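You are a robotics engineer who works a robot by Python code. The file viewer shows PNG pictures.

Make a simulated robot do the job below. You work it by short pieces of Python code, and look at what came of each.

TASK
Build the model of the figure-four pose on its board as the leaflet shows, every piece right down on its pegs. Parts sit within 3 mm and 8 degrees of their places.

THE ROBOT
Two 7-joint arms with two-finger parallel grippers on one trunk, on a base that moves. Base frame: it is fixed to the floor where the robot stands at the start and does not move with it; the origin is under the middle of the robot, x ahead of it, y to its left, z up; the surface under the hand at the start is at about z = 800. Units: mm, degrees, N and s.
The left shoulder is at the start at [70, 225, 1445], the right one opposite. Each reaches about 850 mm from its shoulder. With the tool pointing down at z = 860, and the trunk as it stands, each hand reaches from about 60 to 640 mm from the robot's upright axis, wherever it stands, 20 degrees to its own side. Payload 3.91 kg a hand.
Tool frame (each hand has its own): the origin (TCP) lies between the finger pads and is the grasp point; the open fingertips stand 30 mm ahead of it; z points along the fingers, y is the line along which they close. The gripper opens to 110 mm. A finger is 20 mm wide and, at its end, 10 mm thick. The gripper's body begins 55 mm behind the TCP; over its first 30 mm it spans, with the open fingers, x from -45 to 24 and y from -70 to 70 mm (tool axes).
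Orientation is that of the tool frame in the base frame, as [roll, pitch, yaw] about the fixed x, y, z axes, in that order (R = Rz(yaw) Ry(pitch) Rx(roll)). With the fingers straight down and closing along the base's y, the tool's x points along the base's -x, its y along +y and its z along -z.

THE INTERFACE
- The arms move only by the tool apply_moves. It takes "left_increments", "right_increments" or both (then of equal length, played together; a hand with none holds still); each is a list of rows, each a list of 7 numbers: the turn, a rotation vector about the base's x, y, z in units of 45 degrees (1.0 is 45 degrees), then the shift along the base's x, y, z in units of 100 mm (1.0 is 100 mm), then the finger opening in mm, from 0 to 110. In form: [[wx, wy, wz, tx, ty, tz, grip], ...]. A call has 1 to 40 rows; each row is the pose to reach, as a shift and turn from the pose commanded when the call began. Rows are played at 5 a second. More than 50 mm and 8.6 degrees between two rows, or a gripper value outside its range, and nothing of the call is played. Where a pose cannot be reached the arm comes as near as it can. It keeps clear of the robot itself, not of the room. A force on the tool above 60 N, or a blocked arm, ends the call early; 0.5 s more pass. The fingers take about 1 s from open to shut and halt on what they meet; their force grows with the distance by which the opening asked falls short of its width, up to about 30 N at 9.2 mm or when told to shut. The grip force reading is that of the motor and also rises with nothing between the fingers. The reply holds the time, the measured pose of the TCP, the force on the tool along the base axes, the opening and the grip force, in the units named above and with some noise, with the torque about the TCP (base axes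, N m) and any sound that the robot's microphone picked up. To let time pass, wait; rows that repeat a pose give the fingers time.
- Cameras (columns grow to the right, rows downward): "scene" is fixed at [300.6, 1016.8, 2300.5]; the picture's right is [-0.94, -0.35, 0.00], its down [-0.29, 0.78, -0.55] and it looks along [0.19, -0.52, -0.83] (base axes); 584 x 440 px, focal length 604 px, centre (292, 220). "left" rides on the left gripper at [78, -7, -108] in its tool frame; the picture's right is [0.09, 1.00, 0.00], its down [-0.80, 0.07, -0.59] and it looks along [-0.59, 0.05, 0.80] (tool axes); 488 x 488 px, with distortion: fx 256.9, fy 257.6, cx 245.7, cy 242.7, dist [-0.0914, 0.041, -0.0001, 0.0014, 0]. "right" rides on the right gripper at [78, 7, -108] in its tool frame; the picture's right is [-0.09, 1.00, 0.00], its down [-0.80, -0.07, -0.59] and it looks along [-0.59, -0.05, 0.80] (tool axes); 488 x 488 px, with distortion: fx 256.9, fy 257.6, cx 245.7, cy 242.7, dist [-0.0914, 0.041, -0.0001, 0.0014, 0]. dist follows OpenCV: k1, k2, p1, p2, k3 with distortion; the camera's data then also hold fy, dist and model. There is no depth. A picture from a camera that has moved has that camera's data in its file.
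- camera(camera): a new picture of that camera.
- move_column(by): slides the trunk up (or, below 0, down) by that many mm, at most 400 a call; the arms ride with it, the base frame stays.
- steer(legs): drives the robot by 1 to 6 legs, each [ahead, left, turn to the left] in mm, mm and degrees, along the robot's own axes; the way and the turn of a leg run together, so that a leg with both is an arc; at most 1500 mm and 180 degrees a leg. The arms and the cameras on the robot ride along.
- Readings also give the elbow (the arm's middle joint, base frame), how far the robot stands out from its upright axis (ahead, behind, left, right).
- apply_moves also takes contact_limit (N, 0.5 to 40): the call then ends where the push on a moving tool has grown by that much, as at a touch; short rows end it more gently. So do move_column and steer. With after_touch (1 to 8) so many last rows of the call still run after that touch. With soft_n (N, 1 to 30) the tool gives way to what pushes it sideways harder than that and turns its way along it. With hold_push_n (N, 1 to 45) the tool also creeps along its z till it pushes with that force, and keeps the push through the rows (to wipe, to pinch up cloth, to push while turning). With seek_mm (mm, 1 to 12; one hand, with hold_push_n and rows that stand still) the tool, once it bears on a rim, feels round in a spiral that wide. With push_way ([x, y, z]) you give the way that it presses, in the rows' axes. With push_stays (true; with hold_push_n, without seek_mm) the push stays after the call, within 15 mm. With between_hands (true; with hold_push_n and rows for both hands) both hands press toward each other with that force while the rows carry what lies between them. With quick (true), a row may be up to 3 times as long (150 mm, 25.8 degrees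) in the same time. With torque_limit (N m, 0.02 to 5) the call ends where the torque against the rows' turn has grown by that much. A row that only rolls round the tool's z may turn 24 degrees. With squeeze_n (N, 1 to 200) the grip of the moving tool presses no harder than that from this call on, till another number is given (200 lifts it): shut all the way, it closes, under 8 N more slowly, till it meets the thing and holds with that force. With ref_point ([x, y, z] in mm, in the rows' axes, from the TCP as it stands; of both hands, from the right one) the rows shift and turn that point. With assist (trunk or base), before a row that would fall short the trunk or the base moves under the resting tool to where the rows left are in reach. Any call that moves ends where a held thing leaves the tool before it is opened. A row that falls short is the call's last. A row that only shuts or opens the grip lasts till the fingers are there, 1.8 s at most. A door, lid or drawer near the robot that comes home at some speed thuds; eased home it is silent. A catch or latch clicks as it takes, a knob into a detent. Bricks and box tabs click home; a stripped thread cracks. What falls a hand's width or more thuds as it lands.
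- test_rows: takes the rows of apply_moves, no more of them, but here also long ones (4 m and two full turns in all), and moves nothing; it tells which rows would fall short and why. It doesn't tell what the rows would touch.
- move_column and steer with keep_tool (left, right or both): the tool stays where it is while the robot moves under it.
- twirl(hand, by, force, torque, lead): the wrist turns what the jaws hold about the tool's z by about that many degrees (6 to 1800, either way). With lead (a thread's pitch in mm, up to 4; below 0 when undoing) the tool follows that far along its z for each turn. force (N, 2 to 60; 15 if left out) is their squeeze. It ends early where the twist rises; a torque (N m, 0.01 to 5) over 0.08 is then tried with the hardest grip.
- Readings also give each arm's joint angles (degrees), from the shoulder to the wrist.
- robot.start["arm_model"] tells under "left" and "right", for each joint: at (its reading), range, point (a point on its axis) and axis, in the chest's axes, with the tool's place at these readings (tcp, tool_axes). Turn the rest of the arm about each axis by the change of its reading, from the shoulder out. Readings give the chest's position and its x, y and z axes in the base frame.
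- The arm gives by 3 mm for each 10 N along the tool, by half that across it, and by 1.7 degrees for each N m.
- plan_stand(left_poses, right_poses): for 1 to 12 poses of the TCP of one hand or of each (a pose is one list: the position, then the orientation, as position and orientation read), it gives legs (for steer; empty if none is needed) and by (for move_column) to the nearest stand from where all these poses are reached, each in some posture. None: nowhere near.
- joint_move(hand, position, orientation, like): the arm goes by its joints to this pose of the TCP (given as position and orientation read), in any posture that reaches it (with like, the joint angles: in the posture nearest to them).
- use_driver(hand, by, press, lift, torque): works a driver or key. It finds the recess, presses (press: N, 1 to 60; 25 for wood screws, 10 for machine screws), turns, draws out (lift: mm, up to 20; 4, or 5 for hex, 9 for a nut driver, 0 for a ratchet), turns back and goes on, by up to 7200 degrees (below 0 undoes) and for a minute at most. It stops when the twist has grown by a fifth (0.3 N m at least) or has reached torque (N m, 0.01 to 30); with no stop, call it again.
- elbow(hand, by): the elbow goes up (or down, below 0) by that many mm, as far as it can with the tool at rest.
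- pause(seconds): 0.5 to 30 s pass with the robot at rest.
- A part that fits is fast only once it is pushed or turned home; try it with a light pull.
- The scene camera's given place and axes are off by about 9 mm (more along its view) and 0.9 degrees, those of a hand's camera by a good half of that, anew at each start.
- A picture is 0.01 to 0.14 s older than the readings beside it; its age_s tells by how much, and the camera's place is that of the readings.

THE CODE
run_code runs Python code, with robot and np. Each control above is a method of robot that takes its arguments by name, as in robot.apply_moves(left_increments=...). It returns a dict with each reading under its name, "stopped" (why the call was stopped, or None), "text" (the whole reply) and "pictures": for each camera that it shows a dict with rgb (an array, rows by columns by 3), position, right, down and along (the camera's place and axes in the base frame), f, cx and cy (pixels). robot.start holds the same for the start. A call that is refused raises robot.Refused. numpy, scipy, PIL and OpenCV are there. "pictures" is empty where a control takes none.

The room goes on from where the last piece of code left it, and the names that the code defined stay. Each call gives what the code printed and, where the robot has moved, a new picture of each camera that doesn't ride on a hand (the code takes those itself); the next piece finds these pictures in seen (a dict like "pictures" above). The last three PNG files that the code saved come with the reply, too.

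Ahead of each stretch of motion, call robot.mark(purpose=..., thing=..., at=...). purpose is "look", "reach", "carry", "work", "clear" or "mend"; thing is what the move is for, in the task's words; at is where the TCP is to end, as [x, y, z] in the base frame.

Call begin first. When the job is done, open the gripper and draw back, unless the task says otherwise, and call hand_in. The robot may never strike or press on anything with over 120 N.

Request:
begin()

```text
The code runs in /workdir/runs/start0.
clock: 0.0
left_position: [385.3, 272.1, 1105.6]
left_orientation: [-179.8, -0.1, -179.9]
left_force: [0.1, 0.1, -0.4]
left_torque: [-0.02, 0.02, -0.02]
left_gripper_width: 110.0
left_gripper_force: 0.0
left_joint angles: [80.2, 65.9, -94.6, 117.8, -79.8, -9.9, 141.3]
left_elbow: [207.9, 488.8, 1419.2]
right_position: [362.8, -97.8, 1024.2]
right_orientation: [-180.0, -0.1, 180.0]
right_force: [0.1, 0.5, 0.4]
right_torque: [-0.03, -0.02, 0.0]
right_gripper_width: 110.0
right_gripper_force: 0.1
right_joint angles: [-11.4, 2.1, -20.0, 114.5, -8.7, -103.1, 28.4]
right_elbow: [28.5, -228.7, 1147.1]
trunk travel left (down, up): [-940.0, 0.0]
robot x, y, heading: [-0.4, 0.4, 0.2]
stands out: [455.0, 265.0, 561.0, 291.0]
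chest position: [4.3, 0.2, 1450.4]
chest axes: [[1.0, 0.0, -0.0028], [0.0, 1.0, -0.0012], [0.0028, 0.0012, 1.0]]
at 0 s; pictures: scene
```

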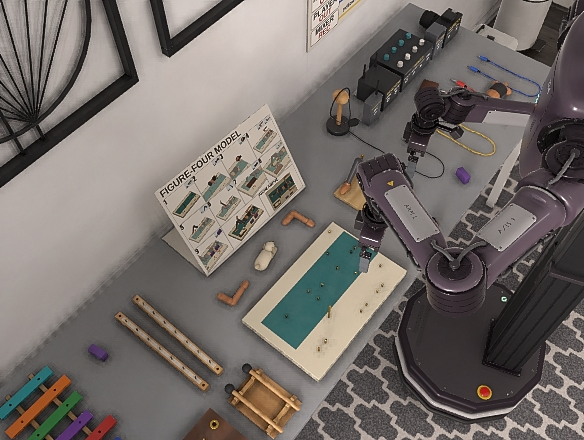

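```python
from PIL import Image
import cv2, json
print({k:(v if k!='pictures' else None) for k,v in robot.start.items()})
P={}
for c in ['scene','left','right']:
    r=robot.camera(camera=c)
    p=r['pictures'][c]; P[c]=p
    print(c,{k:v for k,v in p.items() if k!='rgb'})
    Image.fromarray(p['rgb']).resize((p['rgb'].shape[1]*2,p['rgb'].shape[0]*2),Image.LANCZOS).save(f'{c}0.png')
```

```text
{'stopped': None, 'text': 'clock: 0.0\nleft_position: [385.3, 272.1, 1105.6]\nleft_orientation: [-179.8, -0.1, -179.9]\nleft_force: [0.1, 0.1, -0.4]\nleft_torque: [-0.02, 0.02, -0.02]\nleft_gripper_width: 110.0\nleft_gripper_force: 0.0\nleft_joint angles: [80.2, 65.9, -94.6, 117.8, -79.8, -9.9, 141.3]\nleft_elbow: [207.9, 488.8, 1419.2]\nright_position: [362.8, -97.8, 1024.2]\nright_orientation: [-180.0, -0.1, 180.0]\nright_force: [0.1, 0.5, 0.4]\nright_torque: [-0.03, -0.02, 0.0]\nright_gripper_width: 110.0\nright_gripper_force: 0.1\nright_joint angles: [-11.4, 2.1, -20.0, 114.5, -8.7, -103.1, 28.4]\nright_elbow: [28.5, -228.7, 1147.1]\ntrunk travel left (down, up): [-940.0, 0.0]\nrobot x, y, heading: [-0.4, 0.4, 0.2]\nstands out: [455.0, 265.0, 561.0, 291.0]\nchest position: [4.3, 0.2, 1450.4]\nchest axes: [[1.0, 0.0, -0.0028], [0.0, 1.0, -0.0012], [0.0028, 0.0012, 1.0]]', 'clock': 0.0, 'left_position': [385.3, 272.1, 1105.6], 'left_orientation': [-179.8, -0.1, -179.9], 'left_force': [0.1, 0.1, -0.4], 'left_torque': [-0.02, 0.02, -0.02], 'left_gripper_width': 110.0, 'left_gripper_force': 0.0, 'left_joint angles': [80.2, 65.9, -94.6, 117.8, -79.8, -9.9, 141.3], 'left_elbow': [207.9, 488.8, 1419.2], 'right_position': [362.8, -97.8, 1024.2], 'right_orientation': [-180.0, -0.1, 180.0], 'right_force': [0.1, 0.5, 0.4], 'right_torque': [-0.03, -0.02, 0.0], 'right_gripper_width': 110.0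, 'right_gripper_force': 0.1, 'right_joint angles': [-11.4, 2.1, -20.0, 114.5, -8.7, -103.1, 28.4], 'right_elbow': [28.5, -228.7, 1147.1], 'trunk travel left (down, up)': [-940.0, 0.0], 'robot x, y, heading': [-0.4, 0.4, 0.2], 'stands out': [455.0, 265.0, 561.0, 291.0], 'chest position': [4.3, 0.2, 1450.4], 'chest axes': [[1.0, 0.0, -0.0028], [0.0, 1.0, -0.0012], [0.0028, 0.0012, 1.0]], 'pictures': None, 'arm_model': {'left': {'at': [80.19, 65.87, -94.57, 117.81, -79.79, -9.89, 141.27], 'range': [[-66.0, 170.0], [-23.0, 147.0], [-147.0, 147.0], [2.0, 144.0], [-84.0, 84.0], [-115.0, 115.0], [-172.0, 172.0]], 'point': [[66.0, 153.3, -5.2], [66.0, 223.3, -5.2], [102.3, 305.4, -11.2], [204.6, 488.9, -30.0], [389.1, 277.3, -82.8], [379.3, 269.3, -156.7], [379.6, 269.4, -211.7]], 'axis': [[0.0, -1.0, -0.0012], [0.1676, -0.0012, 0.9859], [-0.403, -0.9127, 0.0674], [-0.2388, 0.0338, -0.9705], [-0.7686, -0.6174, 0.1676], [-0.6264, 0.7795, -0.0014], [-0.0041, -0.0015, 1.0]], 'slides': [False, False, False, False, False, False, False], 'tcp': [380.1, 269.6, -346.7], 'tool_axes': [[-1.0, -0.001, -0.0041], [-0.001, 1.0, 0.0015], [0.0041, 0.0015, -1.0]]}, 'right': {'at': [-11.41, 2.09, -19.97, 114.5, -8.69, -103.11, 28.44], 'range': [[-66.0, 170.0], [-23.0, 147.0], [-147.0, 147.0], [2.0, 144.0], [-84.0, 84.0], [-115.0, 115.0], [-172.0, 172.0]], 'point': [[66.0, -156.7, -5.6], [66.0, -226.7, -5.7], [48.4, -229.9, -93.9], [25.9, -230.5, -303.7], [291.4, -135.5, -257.9], [355.6, -100.8, -240.5], [355.8, -100.7, -295.5]], 'axis': [[0.0, -1.0, -0.0012], [-0.9808, -0.0002, 0.1951], [-0.195, -0.0353, -0.9802], [0.3417, -0.9392, -0.0341], [0.2038, 0.1095, -0.9729], [0.4764, -0.8792, 0.0008], [0.0045, 0.0015, -1.0]], 'slides': [False, False, False, False, False, False, False], 'tcp': [356.4, -100.5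, -430.5], 'tool_axes': [[-1.0, -0.0001, -0.0045], [-0.0001, 1.0, 0.0015], [0.0045, 0.0015, -1.0]]}}}
scene {'position': array([ 300.6, 1016.8, 2300.5]), 'right': array([-0.9365, -0.3508,  0.    ]), 'down': array([-0.2928,  0.7817, -0.5507]), 'along': array([ 0.1932, -0.5157, -0.8347]), 'f': 604.4, 'cx': 292.0, 'cy': 220.0, 'age_s': 0.099}
left {'position': array([ 306.6,  266.4, 1216.1]), 'right': array([-0.0889,  0.996 , -0.0014]), 'down': array([0.8021, 0.0724, 0.5929]), 'along': array([ 0.5907,  0.0516, -0.8053]), 'f': 256.9, 'cx': 245.7, 'cy': 242.7, 'fy': 257.6, 'dist': array([-0.0914,  0.041 , -0.0001,  0.0014,  0.    ]), 'model': 'radial', 'age_s': 0.113}
right {'position': array([ 284.5,  -90.5, 1132.5]), 'right': array([ 8.810e-02,  9.961e-01, -5.000e-04]), 'down': array([ 0.802 , -0.0706,  0.5931]), 'along': array([ 0.5907, -0.0527, -0.8051]), 'f': 256.9, 'cx': 245.7, 'cy': 242.7, 'fy': 257.6, 'dist': array([-0.0914,  0.041 , -0.0001,  0.0014,  0.    ]), 'model': 'radial', 'age_s': 0.084}
at 0 s; pictures: scene0.png, left0.png, right0.png
```

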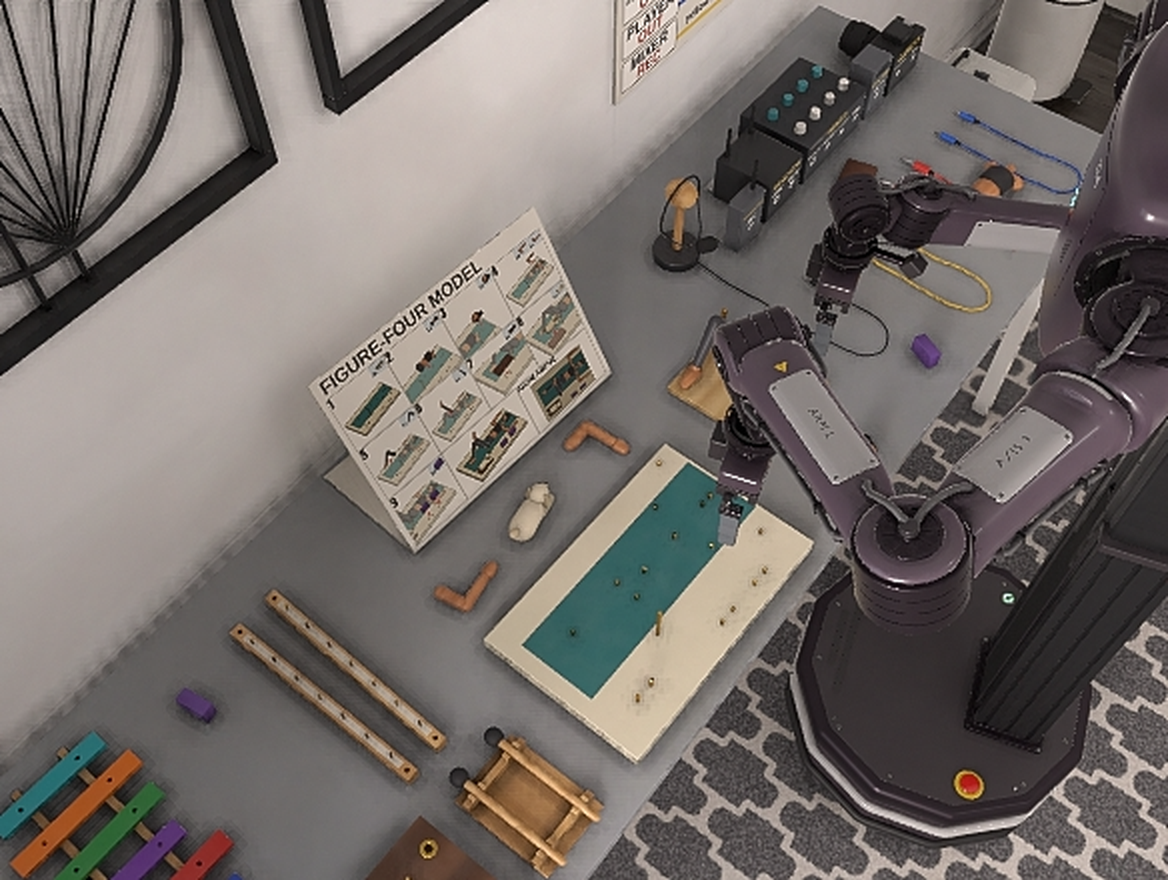

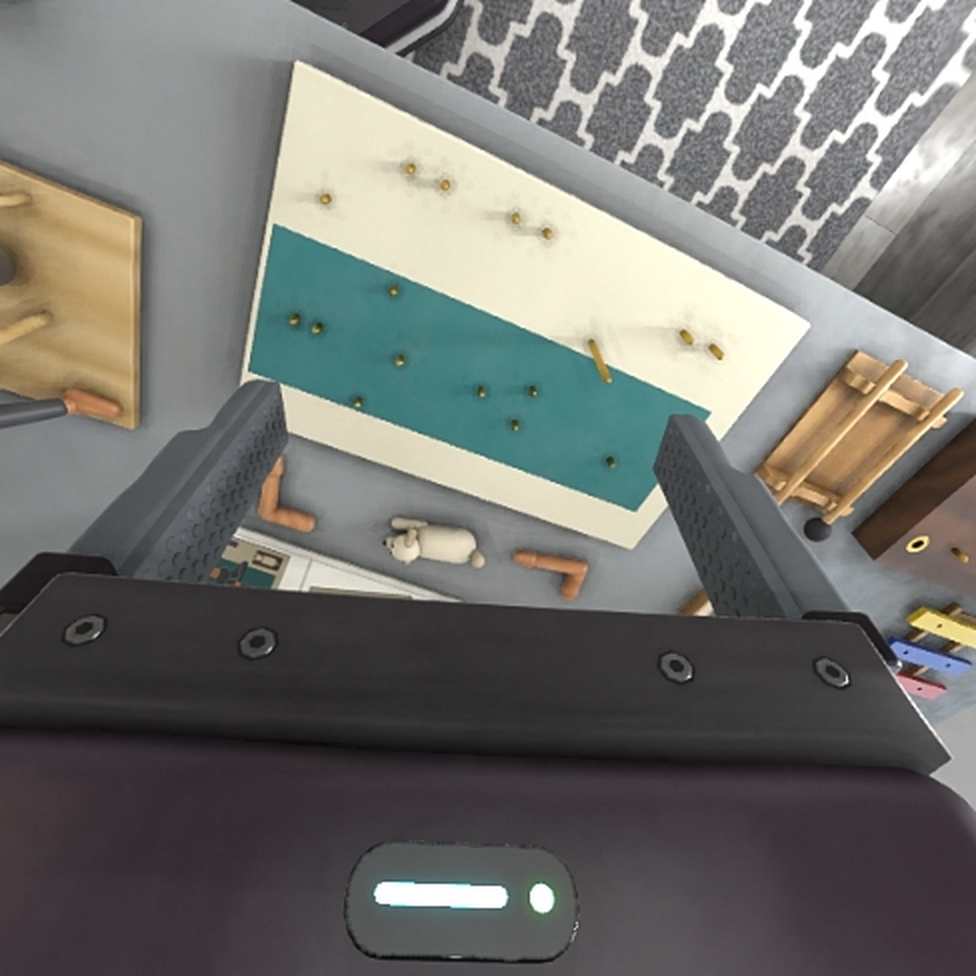

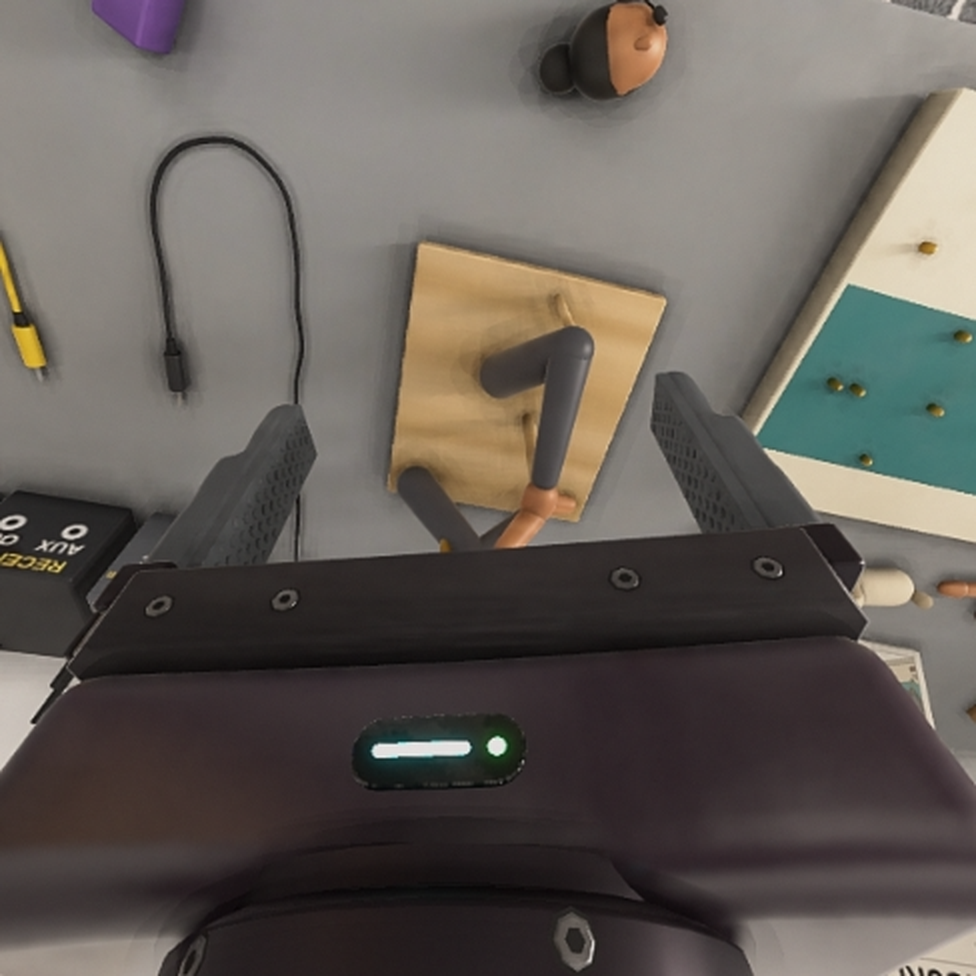

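```python
def grab(c,n=8):
    ims=[];
    for i in range(n):
        p=robot.camera(camera=c)['pictures'][c]; ims.append(p['rgb'].astype(np.float32))
    p=dict(p); p['rgb']=np.clip(np.mean(ims,0)+.5,0,255).astype(np.uint8); p['f32']=np.mean(ims,0)
    return p
S0=grab('scene',16)
def crop(p,box,s,name):
    im=Image.fromarray(p['rgb']).crop(box)
    im.resize((int(im.width*s),int(im.height*s)),Image.BICUBIC).save(name)
crop(S0,(145,95,315,285),6,'a.png')
src=np.float32([[154.5,192.5],[266,104],[305,187],[207.5,275.5]])
W,H=1200,860
M=cv2.getPerspectiveTransform(src,np.float32([[0,0],[W,0],[W,H],[0,H]]))
Image.fromarray(cv2.warpPerspective(S0['rgb'],M,(W,H),flags=cv2.INTER_CUBIC)).save('b.png')
crop(S0,(300,40,560,240),4.5,'c.png')
```

```text
at 0 s; pictures: a.png, b.png, c.png
```

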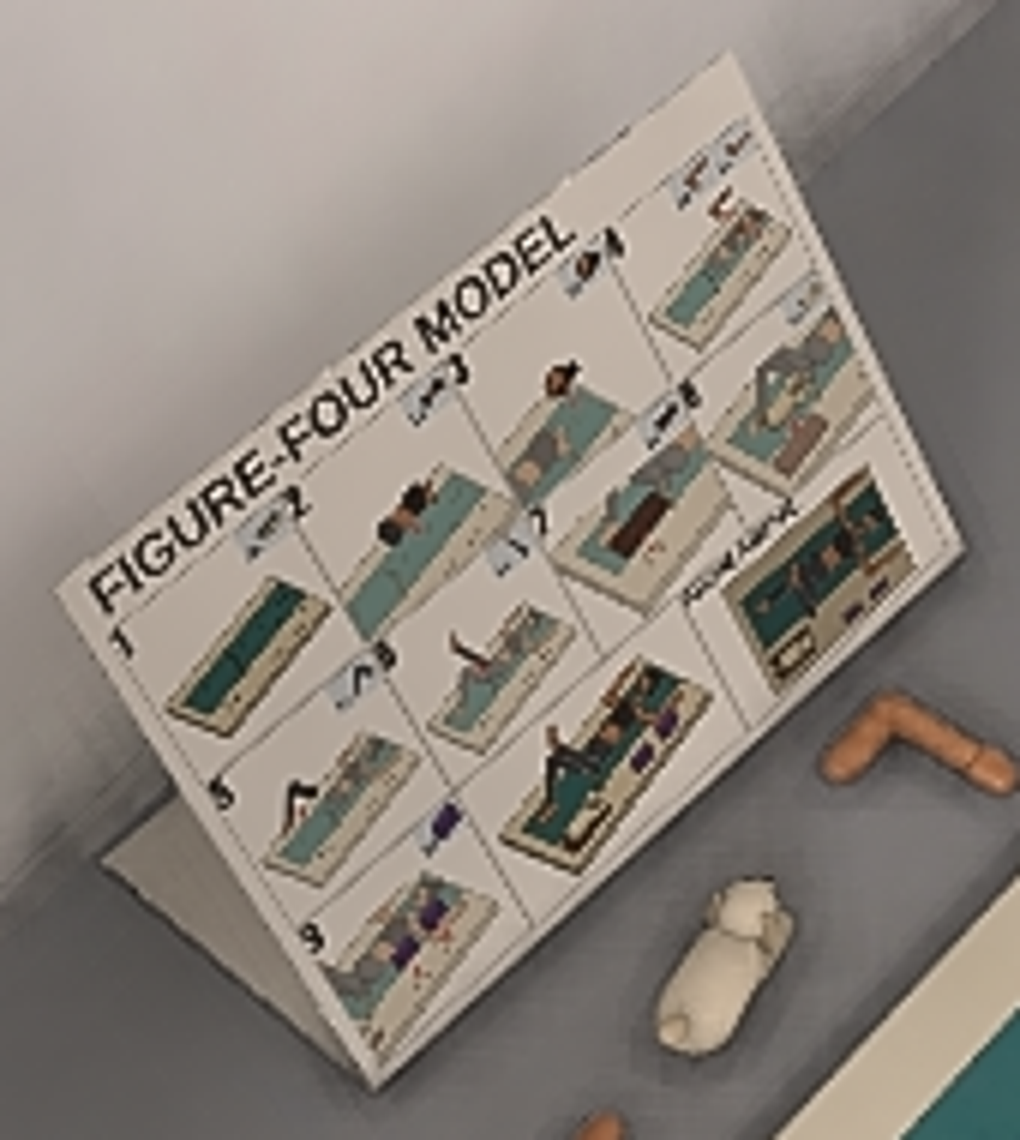

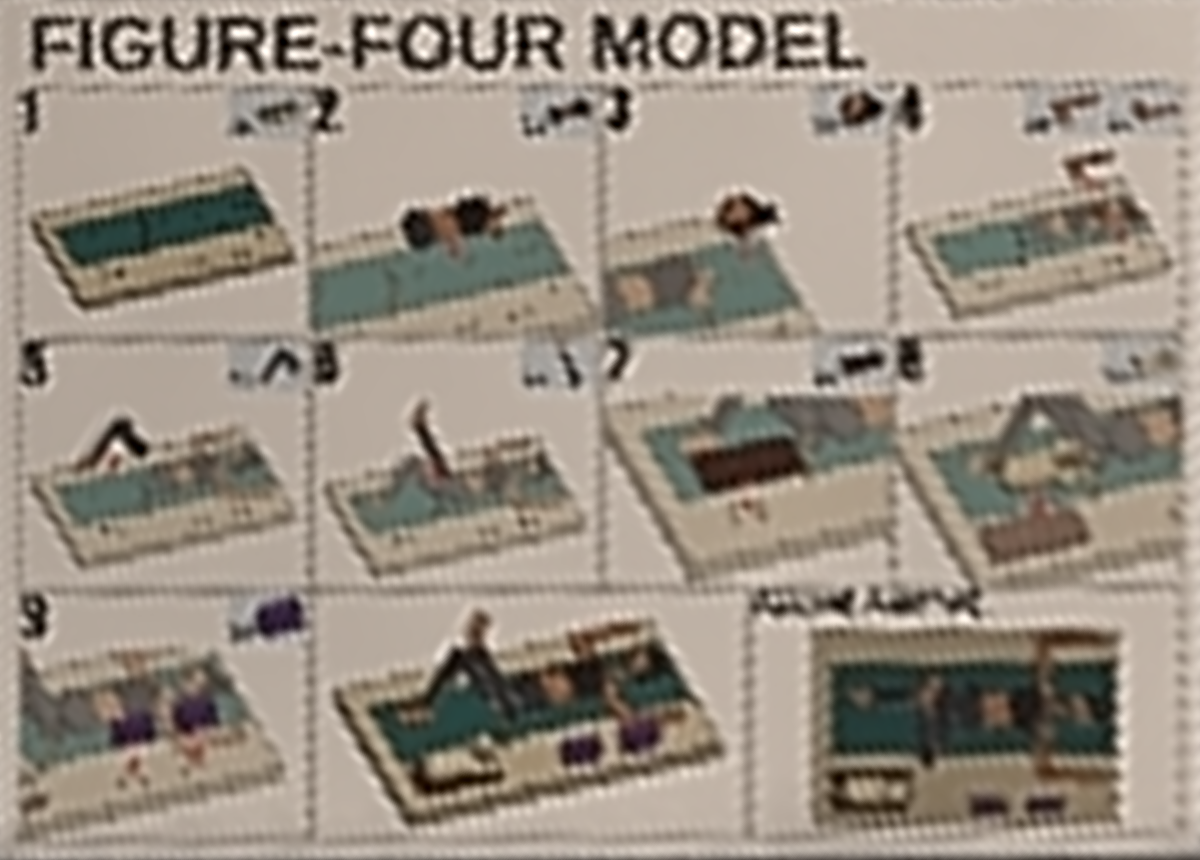

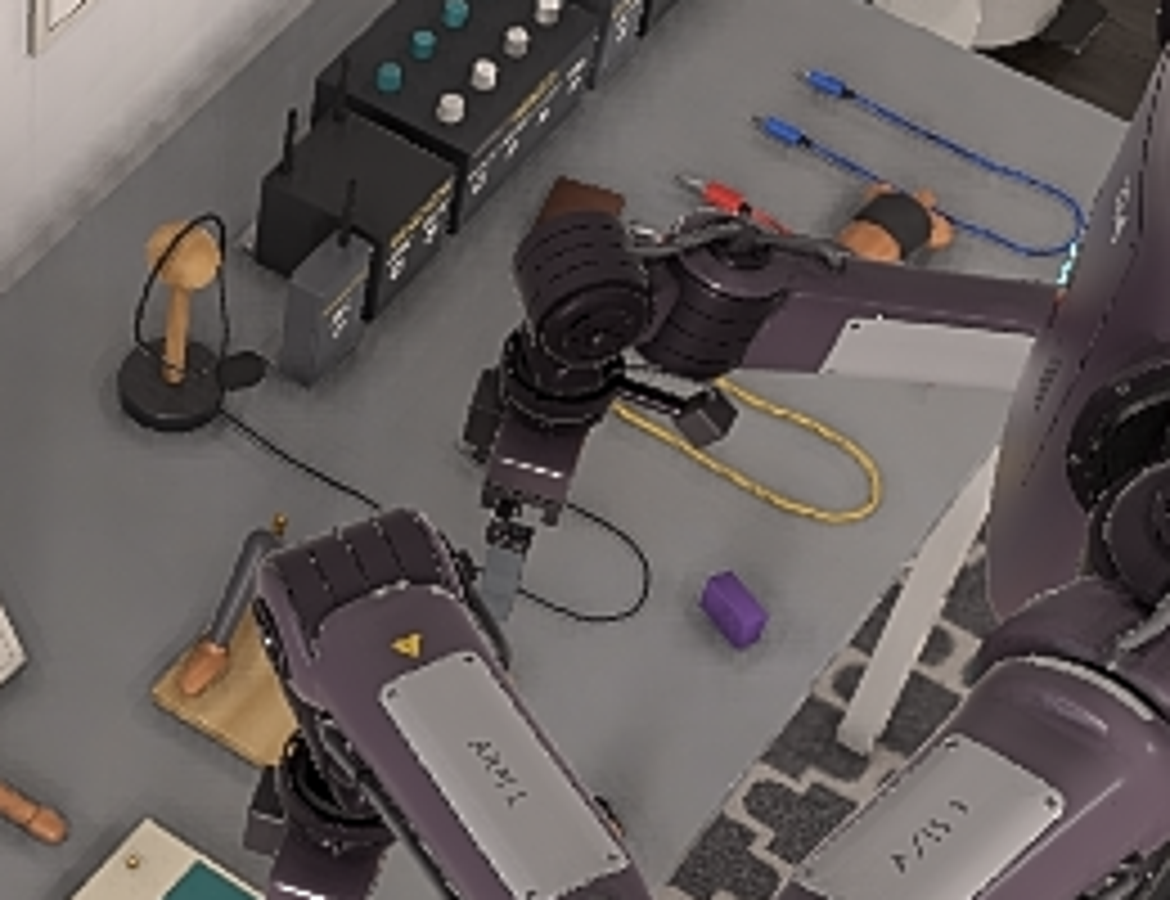

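```python
from scipy.spatial.transform import Rotation as Rot
def camR(p): return np.stack([p['right'],p['down'],p['along']],1)
def proj(p,X):
    X=np.asarray(X,float); sh=X.shape[:-1]; X=X.reshape(-1,3)
    c=(X-p['position'])@camR(p)
    x=c[:,0]/c[:,2]; y=c[:,1]/c[:,2]
    if 'dist' in p:
        k1,k2,p1,p2,k3=p['dist']; r2=x*x+y*y; d=1+k1*r2+k2*r2*r2
        x,y=x*d+2*p1*x*y+p2*(r2+2*x*x), y*d+p1*(r2+2*y*y)+2*p2*x*y
    u=p['f']*x+p['cx']; v=p.get('fy',p['f'])*y+p['cy']
    bad=c[:,2]<=1; u[bad]=-1e4; v[bad]=-1e4
    return np.stack([u,v],1).reshape(sh+(2,))
def ray(p,uv):
    uv=np.asarray(uv,float).reshape(-1,2)
    xd=(uv[:,0]-p['cx'])/p['f']; yd=(uv[:,1]-p['cy'])/p.get('fy',p['f']); x,y=xd.copy(),yd.copy()
    if 'dist' in p:
        k1,k2,p1,p2,k3=p['dist']
        for i in range(30):
            r2=x*x+y*y; d=1+k1*r2+k2*r2*r2
            x=(xd-2*p1*x*y-p2*(r2+2*x*x))/d; y=(yd-p1*(r2+2*y*y)-2*p2*x*y)/d
    d=np.stack([x,y,np.ones_like(x)],1)@camR(p).T
    return d/np.linalg.norm(d,axis=1,keepdims=True)
def hit(p,uv,z):
    d=ray(p,uv); t=(z-p['position'][2])/d[:,2]
    return (p['position']+d*t[:,None]).squeeze()
def tri(obs):
    A=np.zeros((3,3));b=np.zeros(3)
    for p,uv in obs:
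        d=ray(p,uv)[0]; Q=np.eye(3)-np.outer(d,d); A+=Q; b+=Q@p['position']
    X=np.linalg.solve(A,b)
    return X,[np.round(proj(p,X)-uv,1) for p,uv in obs]
from PIL import ImageDraw
def ortho(p,z,xr,yr,s,name=None,grid=50):
    # picture: up=+x, left=+y
    xs=np.arange(xr[1],xr[0],-1/s); ys=np.arange(yr[1],yr[0],-1/s)
    X=np.stack(np.broadcast_arrays(xs[:,None],ys[None,:],np.float64(z)),-1)
    uv=proj(p,X).astype(np.float32)
    im=Image.fromarray(cv2.remap(p['rgb'],uv[...,0],uv[...,1],cv2.INTER_CUBIC))
    if grid:
        d=ImageDraw.Draw(im,'RGBA')
        for x in np.arange(np.ceil(xr[0]/grid)*grid,xr[1],grid):
            d.line([(0,(xr[1]-x)*s),(im.width,(xr[1]-x)*s)],fill=(255,255,0,70)); d.text((2,(xr[1]-x)*s),str(int(x)),fill=(255,0,0))
        for y in np.arange(np.ceil(yr[0]/grid)*grid,yr[1],grid):
            d.line([((yr[1]-y)*s,0),((yr[1]-y)*s,im.height)],fill=(255,255,0,70)); d.text(((yr[1]-y)*s+2,2),str(int(y)),fill=(255,0,0))
    if name: im.save(name)
    return im
L0=grab('left'); R0=grab('right')
ortho(S0,800,(0,1050),(-950,1050),0.8,'a.png',100)
ortho(L0,815,(150,800),(-100,700),1.5,'b.png')
ortho(R0,800,(150,700),(-400,300),1.6,'c.png')
```

```text
at 0 s; pictures: a.png, b.png, c.png
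```

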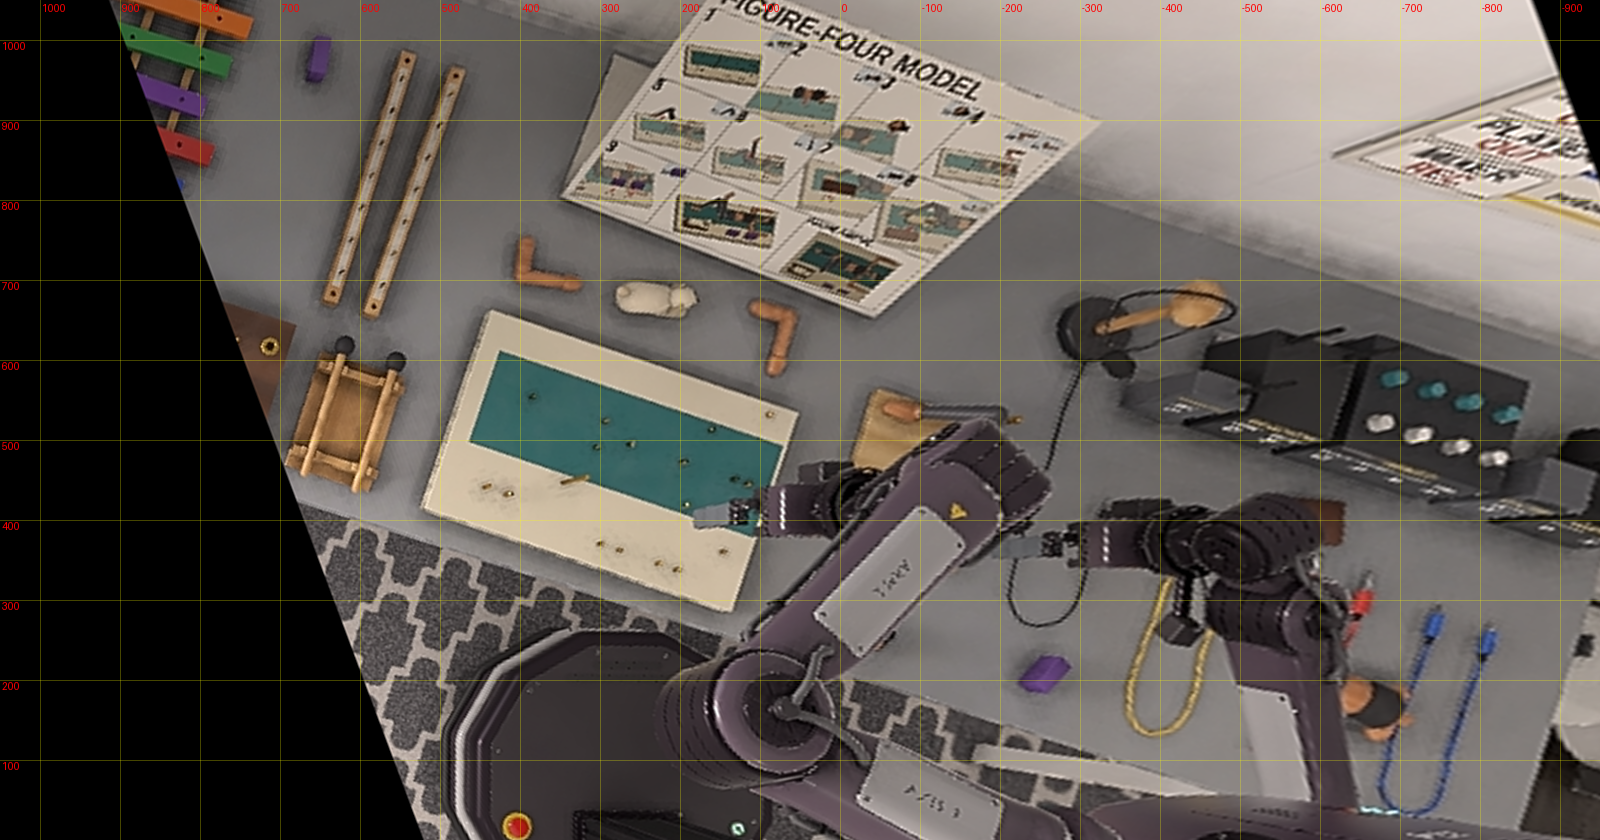

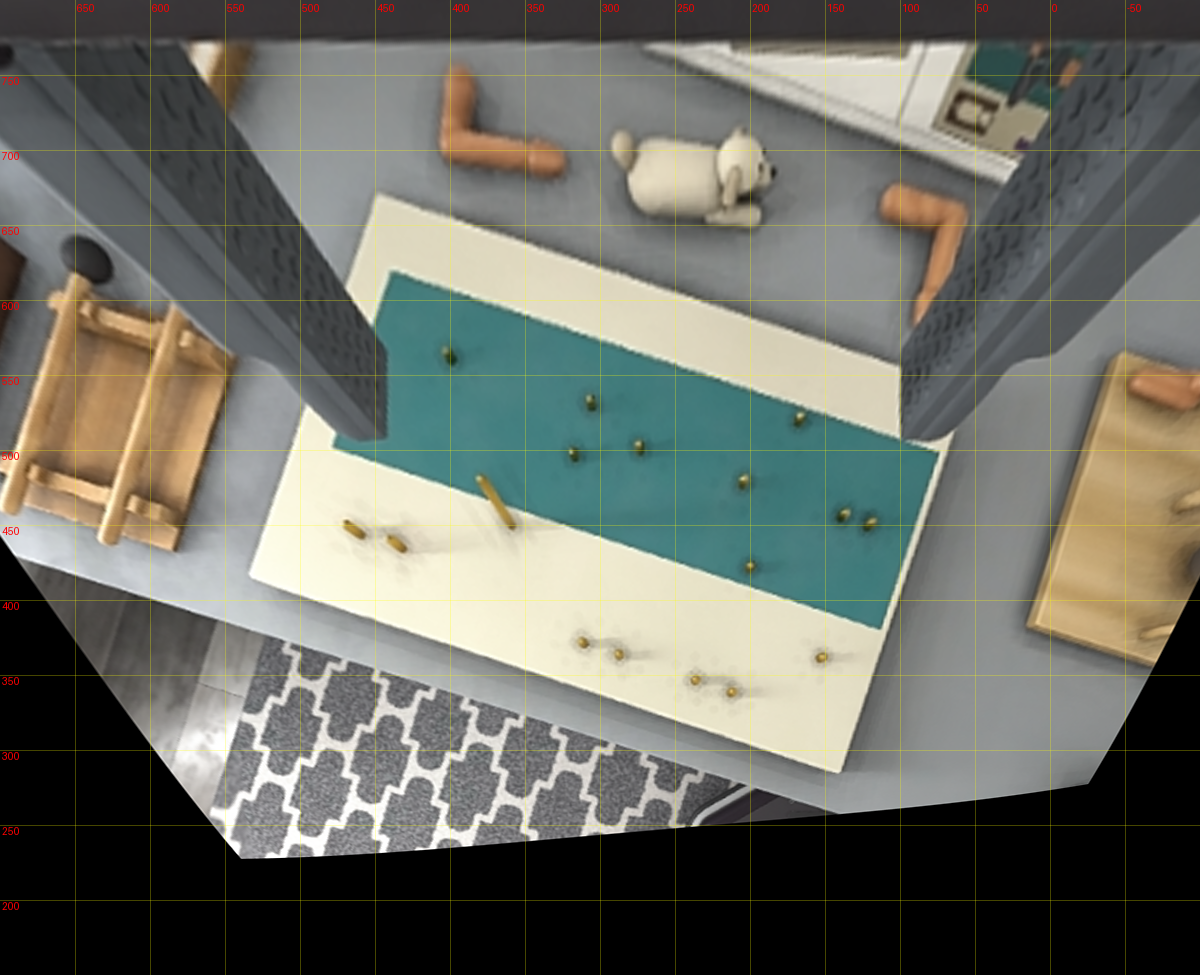

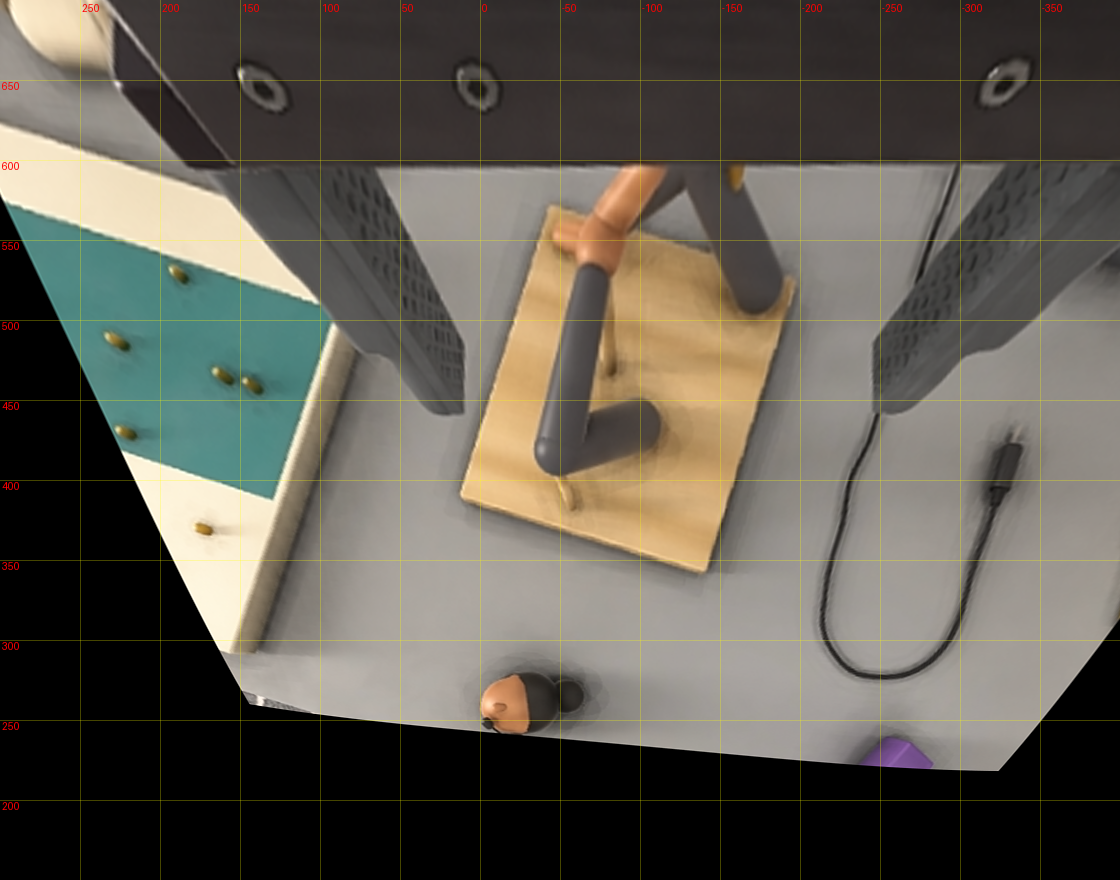

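```python
from scipy.optimize import least_squares
src=np.array([[154.0,193.5],[266.2,103.5],[305.5,186.8],[207.5,276.5]])
def lcorners(v):
    x,y,yaw,tilt,W,H=v
    u=np.array([np.sin(yaw),-np.cos(yaw),0]); n=np.array([np.cos(yaw),np.sin(yaw),0])
    up=n*np.sin(tilt)+np.array([0,0,np.cos(tilt)])
    bl=np.array([x,y,800.])
    return np.array([bl+up*H,bl+up*H+u*W,bl+u*W,bl])
s=least_squares(lambda v:(proj(S0,lcorners(v))-src).ravel(),[805,350,-.35,.4,420,297])
print(s.x,np.degrees(s.x[2:4]),s.fun); LC=lcorners(s.x); print(LC)
crop(L0,(100,20,420,310),3.6,'a.png')
crop(R0,(180,0,360,290),4,'b.png')
```

```text
[ 8.02695863e+02  3.50533333e+02 -3.67708516e-01  5.35787066e-01
  4.18511136e+02  2.98726989e+02] [-21.06814606  30.69833758] [-0.07094061 -0.08310588  0.07768247  0.09359164 -0.08435249 -0.08829793
  0.07777538  0.07899781]
[[ 945.00690493  295.7109511  1056.86550508]
 [ 794.56132908  -94.82419383 1056.86550508]
 [ 652.25028687  -40.00181236  800.        ]
 [ 802.69586272  350.53333258  800.        ]]
at 0 s; pictures: a.png, b.png
```

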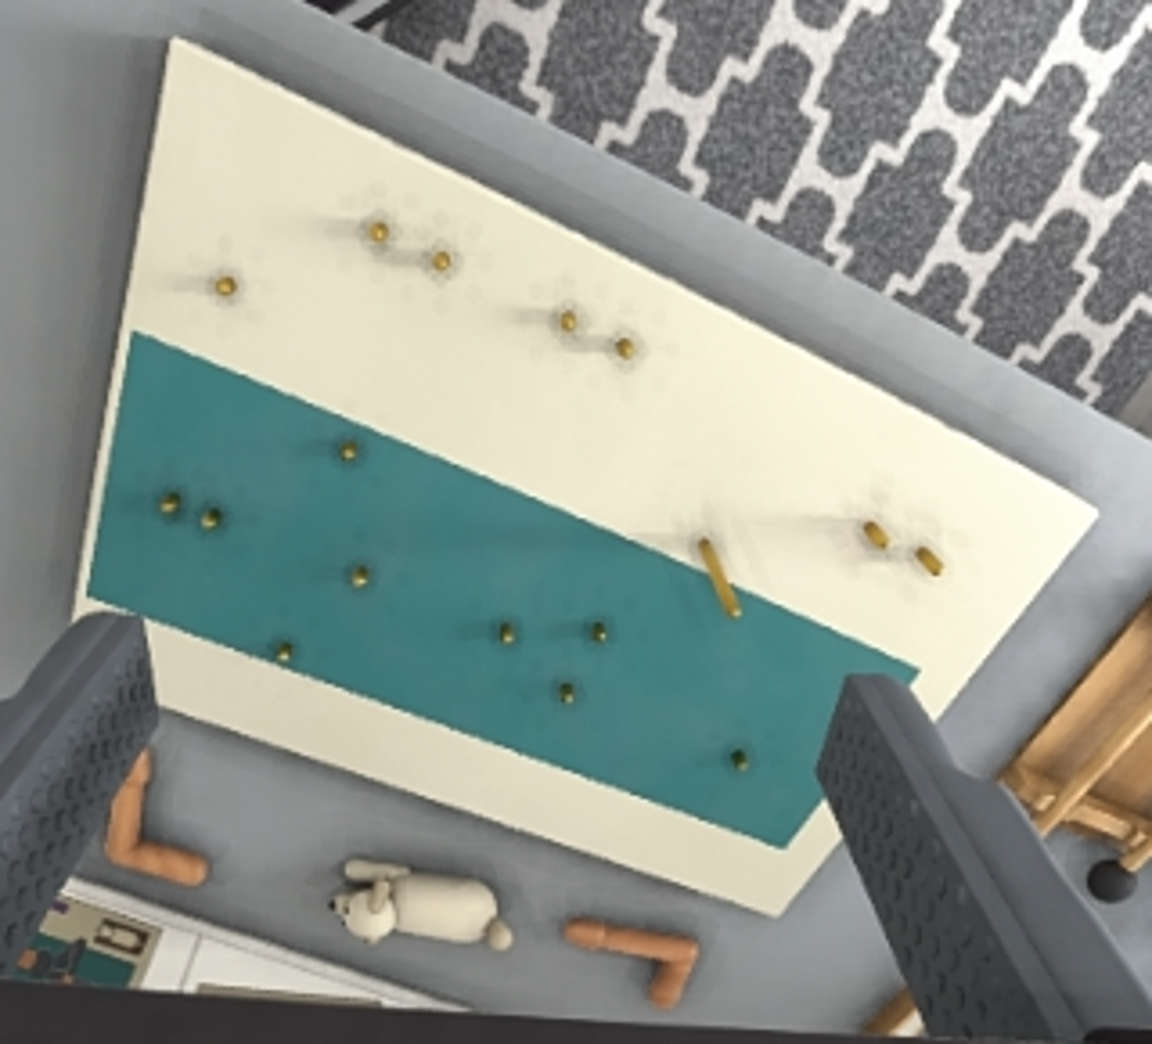

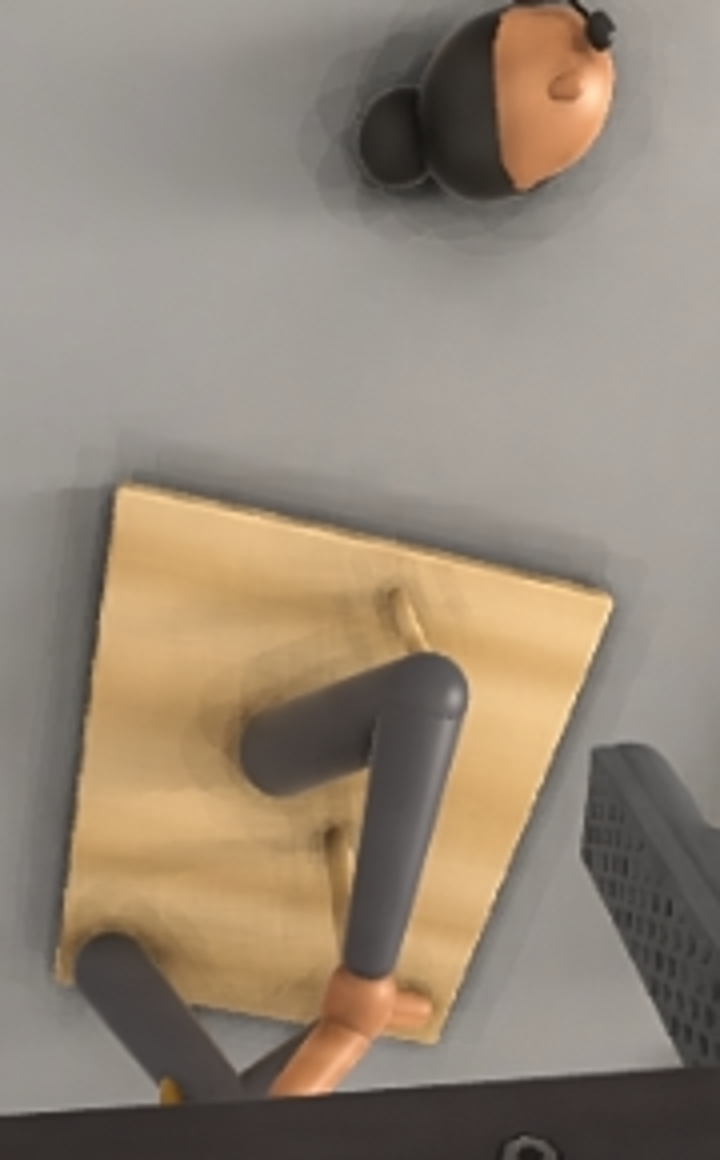

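```python
from scipy.spatial.transform import Slerp
ST={'r':robot.start}
def upd(r): ST['r']=r; return r
def Rof(o): return Rot.from_euler('xyz',o,degrees=True).as_matrix()
def eul(R): return Rot.from_matrix(R).as_euler('xyz',degrees=True)
def pose(h,r=None):
    r=r or ST['r']; return np.array(r[h+'_position'],float),Rof(r[h+'_orientation'])
def Rz(a): return Rot.from_euler('z',a,degrees=True).as_matrix()
def Ry(a): return Rot.from_euler('y',a,degrees=True).as_matrix()
def Rx(a): return Rot.from_euler('x',a,degrees=True).as_matrix()
RD=np.diag([-1.,1,-1])
def Rdown(yaw=0,tilt=0): return Rz(yaw)@Ry(-tilt)@RD   # tilt>0: fingers lean away from the camera side
GRIP={'left':110.,'right':110.}
CAMT={}
for h,p in (('left',L0),('right',R0)):
    t,R=pose(h,robot.start); CAMT[h]=(R.T@(p['position']-t),R.T@camR(p)); print(h,CAMT[h])
def path(h,wps,grip=None,n=None,v=38.,w=6.5,blend=40.,gwin=(0,1)):
    """wps: list of (pos,R or None). smooth rows from the present pose"""
    p0,R0_=pose(h); Ps=[p0]; Rs=[R0_]
    for p,R in wps: Ps.append(np.array(p,float)); Rs.append(Rs[-1] if R is None else R)
    seg=[max(np.linalg.norm(Ps[i+1]-Ps[i])/v,np.degrees(Rot.from_matrix(Rs[i+1]@Rs[i].T).magnitude())/w,1e-3) for i in range(len(wps))]
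    T=np.r_[0,np.cumsum(seg)]
    if n is None: n=int(np.ceil(T[-1]*1.0+2))
    k=np.arange(1,n+1)/n; a=min(.5,2.0/n)
    s=np.where(k<a,k*k/(2*a),np.where(k>1-a,1-a-(1-k)**2/(2*a),k-a/2))/(1-a)
    sl=Slerp(T,Rot.from_matrix(np.array(Rs))); Pa=np.array(Ps); rows=[]
    g0=GRIP[h]; g1=g0 if grip is None else grip
    for ki,si in zip(k,s):
        t=min(si*T[-1],T[-1]); b=min(blend/v,t,T[-1]-t)
        tt=np.linspace(t-b,t+b,9)
        p=np.array([np.interp(tt,T,Pa[:,j]).mean() for j in range(3)])
        rv=(sl([t])[0]*Rot.from_matrix(R0_).inv()).as_rotvec(degrees=True)
        gk=np.clip((ki-gwin[0])/max(gwin[1]-gwin[0],1e-6),0,1)
        rows.append([*(rv/45),*((p-p0)/100),g0+(g1-g0)*gk])
    return [[float(x) for x in r] for r in rows]
def brief(r):
    for h in ('left','right'):
        print(h,r[h+'_position'],r[h+'_orientation'],'F',r[h+'_force'],'T',r[h+'_torque'],'w',r[h+'_gripper_width'],r[h+'_gripper_force'],'q',r[h+'_joint angles'])
    print('t',r['clock'],'base',r['robot x, y, heading'],'chest',r['chest position'],'stopped:',r['stopped'])
    for l in r['text'].split('\n'):
        if not l.startswith(('left_','right_','clock','chest','robot x','stands out','trunk travel')): print('  |',l)
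def play(L=None,R=None,**kw):
    a={}
    if L is not None and R is not None:
        n=max(len(L),len(R)); L=L+[L[-1]]*(n-len(L)); R=R+[R[-1]]*(n-len(R))
    if L is not None: a['left_increments']=L
    if R is not None: a['right_increments']=R
    r=upd(robot.apply_moves(**a,**kw))
    if L is not None: GRIP['left']=L[-1][6]
    if R is not None: GRIP['right']=R[-1][6]
    brief(r); return r
def vcam(h,t,R):
    p=dict(L0 if h=='left' else R0); Rc=R@CAMT[h][1]
    p.update(position=t+R@CAMT[h][0],right=Rc[:,0],down=Rc[:,1],along=Rc[:,2]); return p
def Lpt(a,b): return LC[0]+a*(LC[1]-LC[0])+b*(LC[3]-LC[0])
nl=np.cross(LC[1]-LC[0],LC[3]-LC[0]); nl/=np.linalg.norm(nl); nl*=-np.sign(nl[0]); print(nl)
ims=[]
for D,b,tilt in ((300,.55,38),(260,.6,42),(260,.8,48)):
    Rl=Rdown(-21-4,tilt); c=Lpt(.5,b)+nl*D; t=c-Rl@CAMT['left'][0]
    vc=vcam('left',t,Rl); im=L0['rgb'].copy()
    for a in np.linspace(0,1,5): cv2.polylines(im,[proj(vc,np.array([Lpt(a,bb) for bb in np.linspace(.1,1,10)])).astype(np.int32)],False,(255,0,0))
    for bb in (.1,.39,.68,.97): cv2.polylines(im,[proj(vc,np.array([Lpt(a,bb) for a in np.linspace(0,1,10)])).astype(np.int32)],False,(255,0,0))
    ims.append(im); print(t,robot.test_rows(left_increments=path('left',[(t,Rl)]))['text'])
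Image.fromarray(np.hstack(ims)).save('a.png')
print(hit(S0,[490,206],0),hit(S0,[499,91],820),hit(S0,[428,86],810))
```

```text
left (array([  78.90256741,   -5.94783695, -110.34236762]), array([[ 0.08715894, -0.80118911, -0.59219377],
       [ 0.99615299,  0.06892504,  0.05337607],
       [-0.00192511, -0.59454346,  0.80408623]]))
right (array([  78.4888998 ,    7.3       , -108.16317584]), array([[-8.81007385e-02, -8.00963624e-01, -5.92104264e-01],
       [ 9.96100000e-01, -7.06000000e-02, -5.27000000e-02],
       [ 3.46235809e-04, -5.94498850e-01,  8.04067808e-01]]))
[-0.80238801  0.30910336  0.51051797]
[ 671.22966448  173.73056777 1030.37116687] every row is in reach
[ 698.3484045   163.11022672 1006.27663729] every row is in reach
[671.99516727 173.09127359 968.91035237] every row is in reach
[   1.64639101 -798.89459406    0.        ] [ 166.31834555 -640.25783503  820.        ] [ 399.71757337 -589.44781759  810.        ]
at 0 s; pictures: scene, a.png
```

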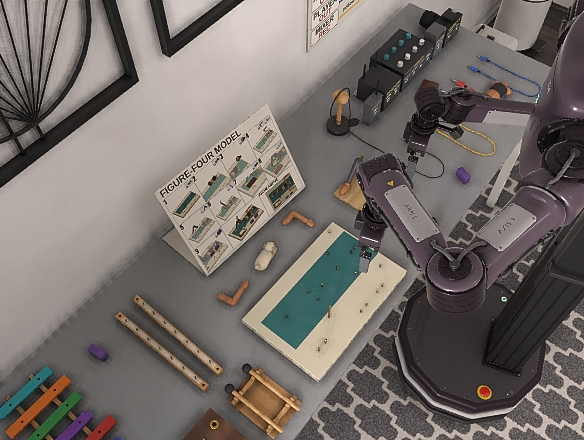

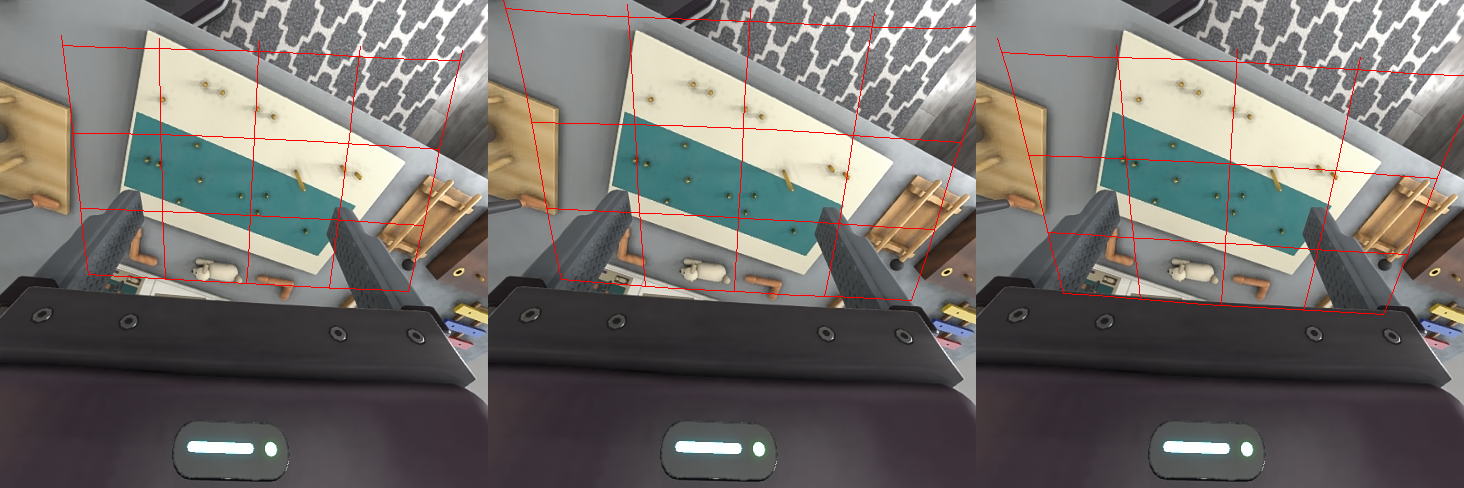

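```python
for i in range(4):
    r=robot.camera(camera='left'); p=r['pictures']['left']
    print(r.get('left_position'),r.get('left_orientation'),p['position'],p['along'])
print(r.keys()); print(r['text'])
for yaw in (-120,60):
    for z in (960,825):
        print(yaw,z,robot.test_rows(right_increments=path('right',[((190,-600,1020),Rdown(yaw)),((166,-640,z),None)]))['text'])
for yaw in (-107.5,72.5):
    print(robot.plan_stand(right_poses=[[490,240,840,*eul(Rdown(yaw))],[455,130,840,*eul(Rdown(yaw))]])['text'])
```

```text
None None [ 306.6  266.4 1216.1] [ 0.5907  0.0516 -0.8053]
None None [ 306.6  266.4 1216.1] [ 0.5907  0.0516 -0.8053]
None None [ 306.6  266.4 1216.1] [ 0.5907  0.0516 -0.8053]
None None [ 306.6  266.4 1216.1] [ 0.5907  0.0516 -0.8053]
dict_keys(['stopped', 'text', 'taken', 'pictures'])
taken
-120 960 every row is in reach
-120 825 every row is in reach
60 960 right hand would fall short: row 3, 4, 5, 6, 7, 8, 9, 10, 11, 12, 13, 14, 15, 16, 17, 18 (row 3: the arm would meet the robot's body; short by 37.0 mm and 4.0 degrees; another posture of the arm reaches the last pose; with assist the robot looks for a place from which the rows are in reach)
60 825 right hand would fall short: row 3, 4, 5, 6, 7, 8, 9, 10, 11, 12, 13, 14, 15, 16, 17, 18, 19, 20, 21, 22 (row 3: the arm would meet the robot's body; short by 36.0 mm and 4.0 degrees; another posture of the arm reaches the last pose; with assist the robot looks for a place from which the rows are in reach)
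legs: [[150.0, 150.0, 0.0]]
by: -100.0
legs: [[150.0, 150.0, 0.0]]
by: -100.0
at 0 s; pictures: scene
```

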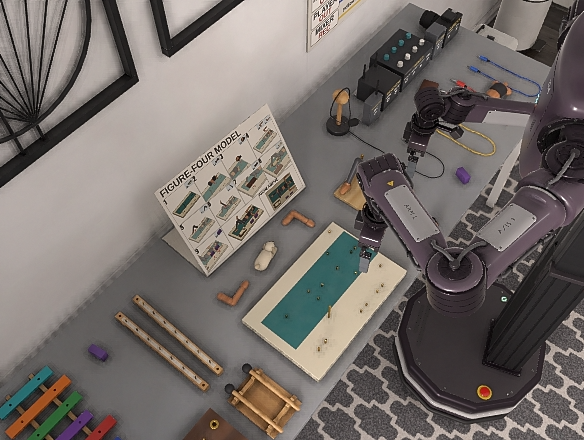

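```python
Rl=Rdown(-25,42); c=Lpt(.55,.36)+nl*255; tl=c-Rl@CAMT['left'][0]; print(tl)
Lr=path('left',[(tl,Rl)],n=18); Rr=path('right',[((340,-330,1030),Rdown(-50)),((215,-550,985),Rdown(-120))],n=22)
Lr=Lr+[Lr[-1]]*4
t=robot.test_rows(left_increments=Lr,right_increments=Rr)['text']; print(t)
if 'every row' in t:
    robot.mark(purpose='look',thing='leaflet (left hand), on the way to the torso (right hand)',at=[float(x) for x in tl])
    r=play(Lr,Rr)
    print(r['pictures'].keys())
    L1=grab('left'); R1=grab('right')
    for h,p in (('left',L1),('right',R1)):
        t,R=pose(h); print(h,R.T@(p['position']-t),R.T@camR(p))
    Image.fromarray(L1['rgb'][:320][::-1,::-1]).resize((1464,960),Image.BICUBIC).save('a.png')
    Image.fromarray(R1['rgb'][:320][::-1,::-1]).resize((1464,960),Image.BICUBIC).save('b.png')
```

```text
[ 728.99271588  128.88058112 1065.37176866]
every row is in reach
left [728.9, 127.9, 1066.9] [180.0, 42.2, 155.4] F [-0.3, -0.6, 0.2] T [0.02, 0.01, -0.05] w 110.0 0.1 q [73.5, 26.5, -98.2, 57.8, -26.7, -7.9, 92.2]
right [212.2, -551.3, 984.5] [180.0, 0.0, 60.1] F [0.1, 0.8, 0.0] T [-0.02, 0.02, -0.02] w 110.0 0.0 q [-5.3, -1.7, 58.4, 101.3, 28.0, -97.9, 33.8]
t 5.7 base [-0.4, 0.4, 0.2] chest [4.4, -1.1, 1449.1] stopped: None
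  | left joints allow a turn about the tool's z of: [300.0, -200.0]
  | right joints allow a turn about the tool's z of: [170.0, -30.0]
dict_keys([])
left [  77.50715539   -6.49112324 -110.50572918] [[ 8.86709883e-02 -8.02489285e-01 -5.90046769e-01]
 [ 9.96063010e-01  7.12959033e-02  5.28423318e-02]
 [-3.53843038e-04 -5.92398355e-01  8.05673407e-01]]
right [  78.24927377    7.49073796 -109.3       ] [[-8.95236623e-02 -7.99934824e-01 -5.93493762e-01]
 [ 9.95996869e-01 -7.13375586e-02 -5.41594324e-02]
 [ 9.00000000e-04 -5.95900000e-01  8.03100000e-01]]
at 6 s; pictures: scene, a.png, b.png
```

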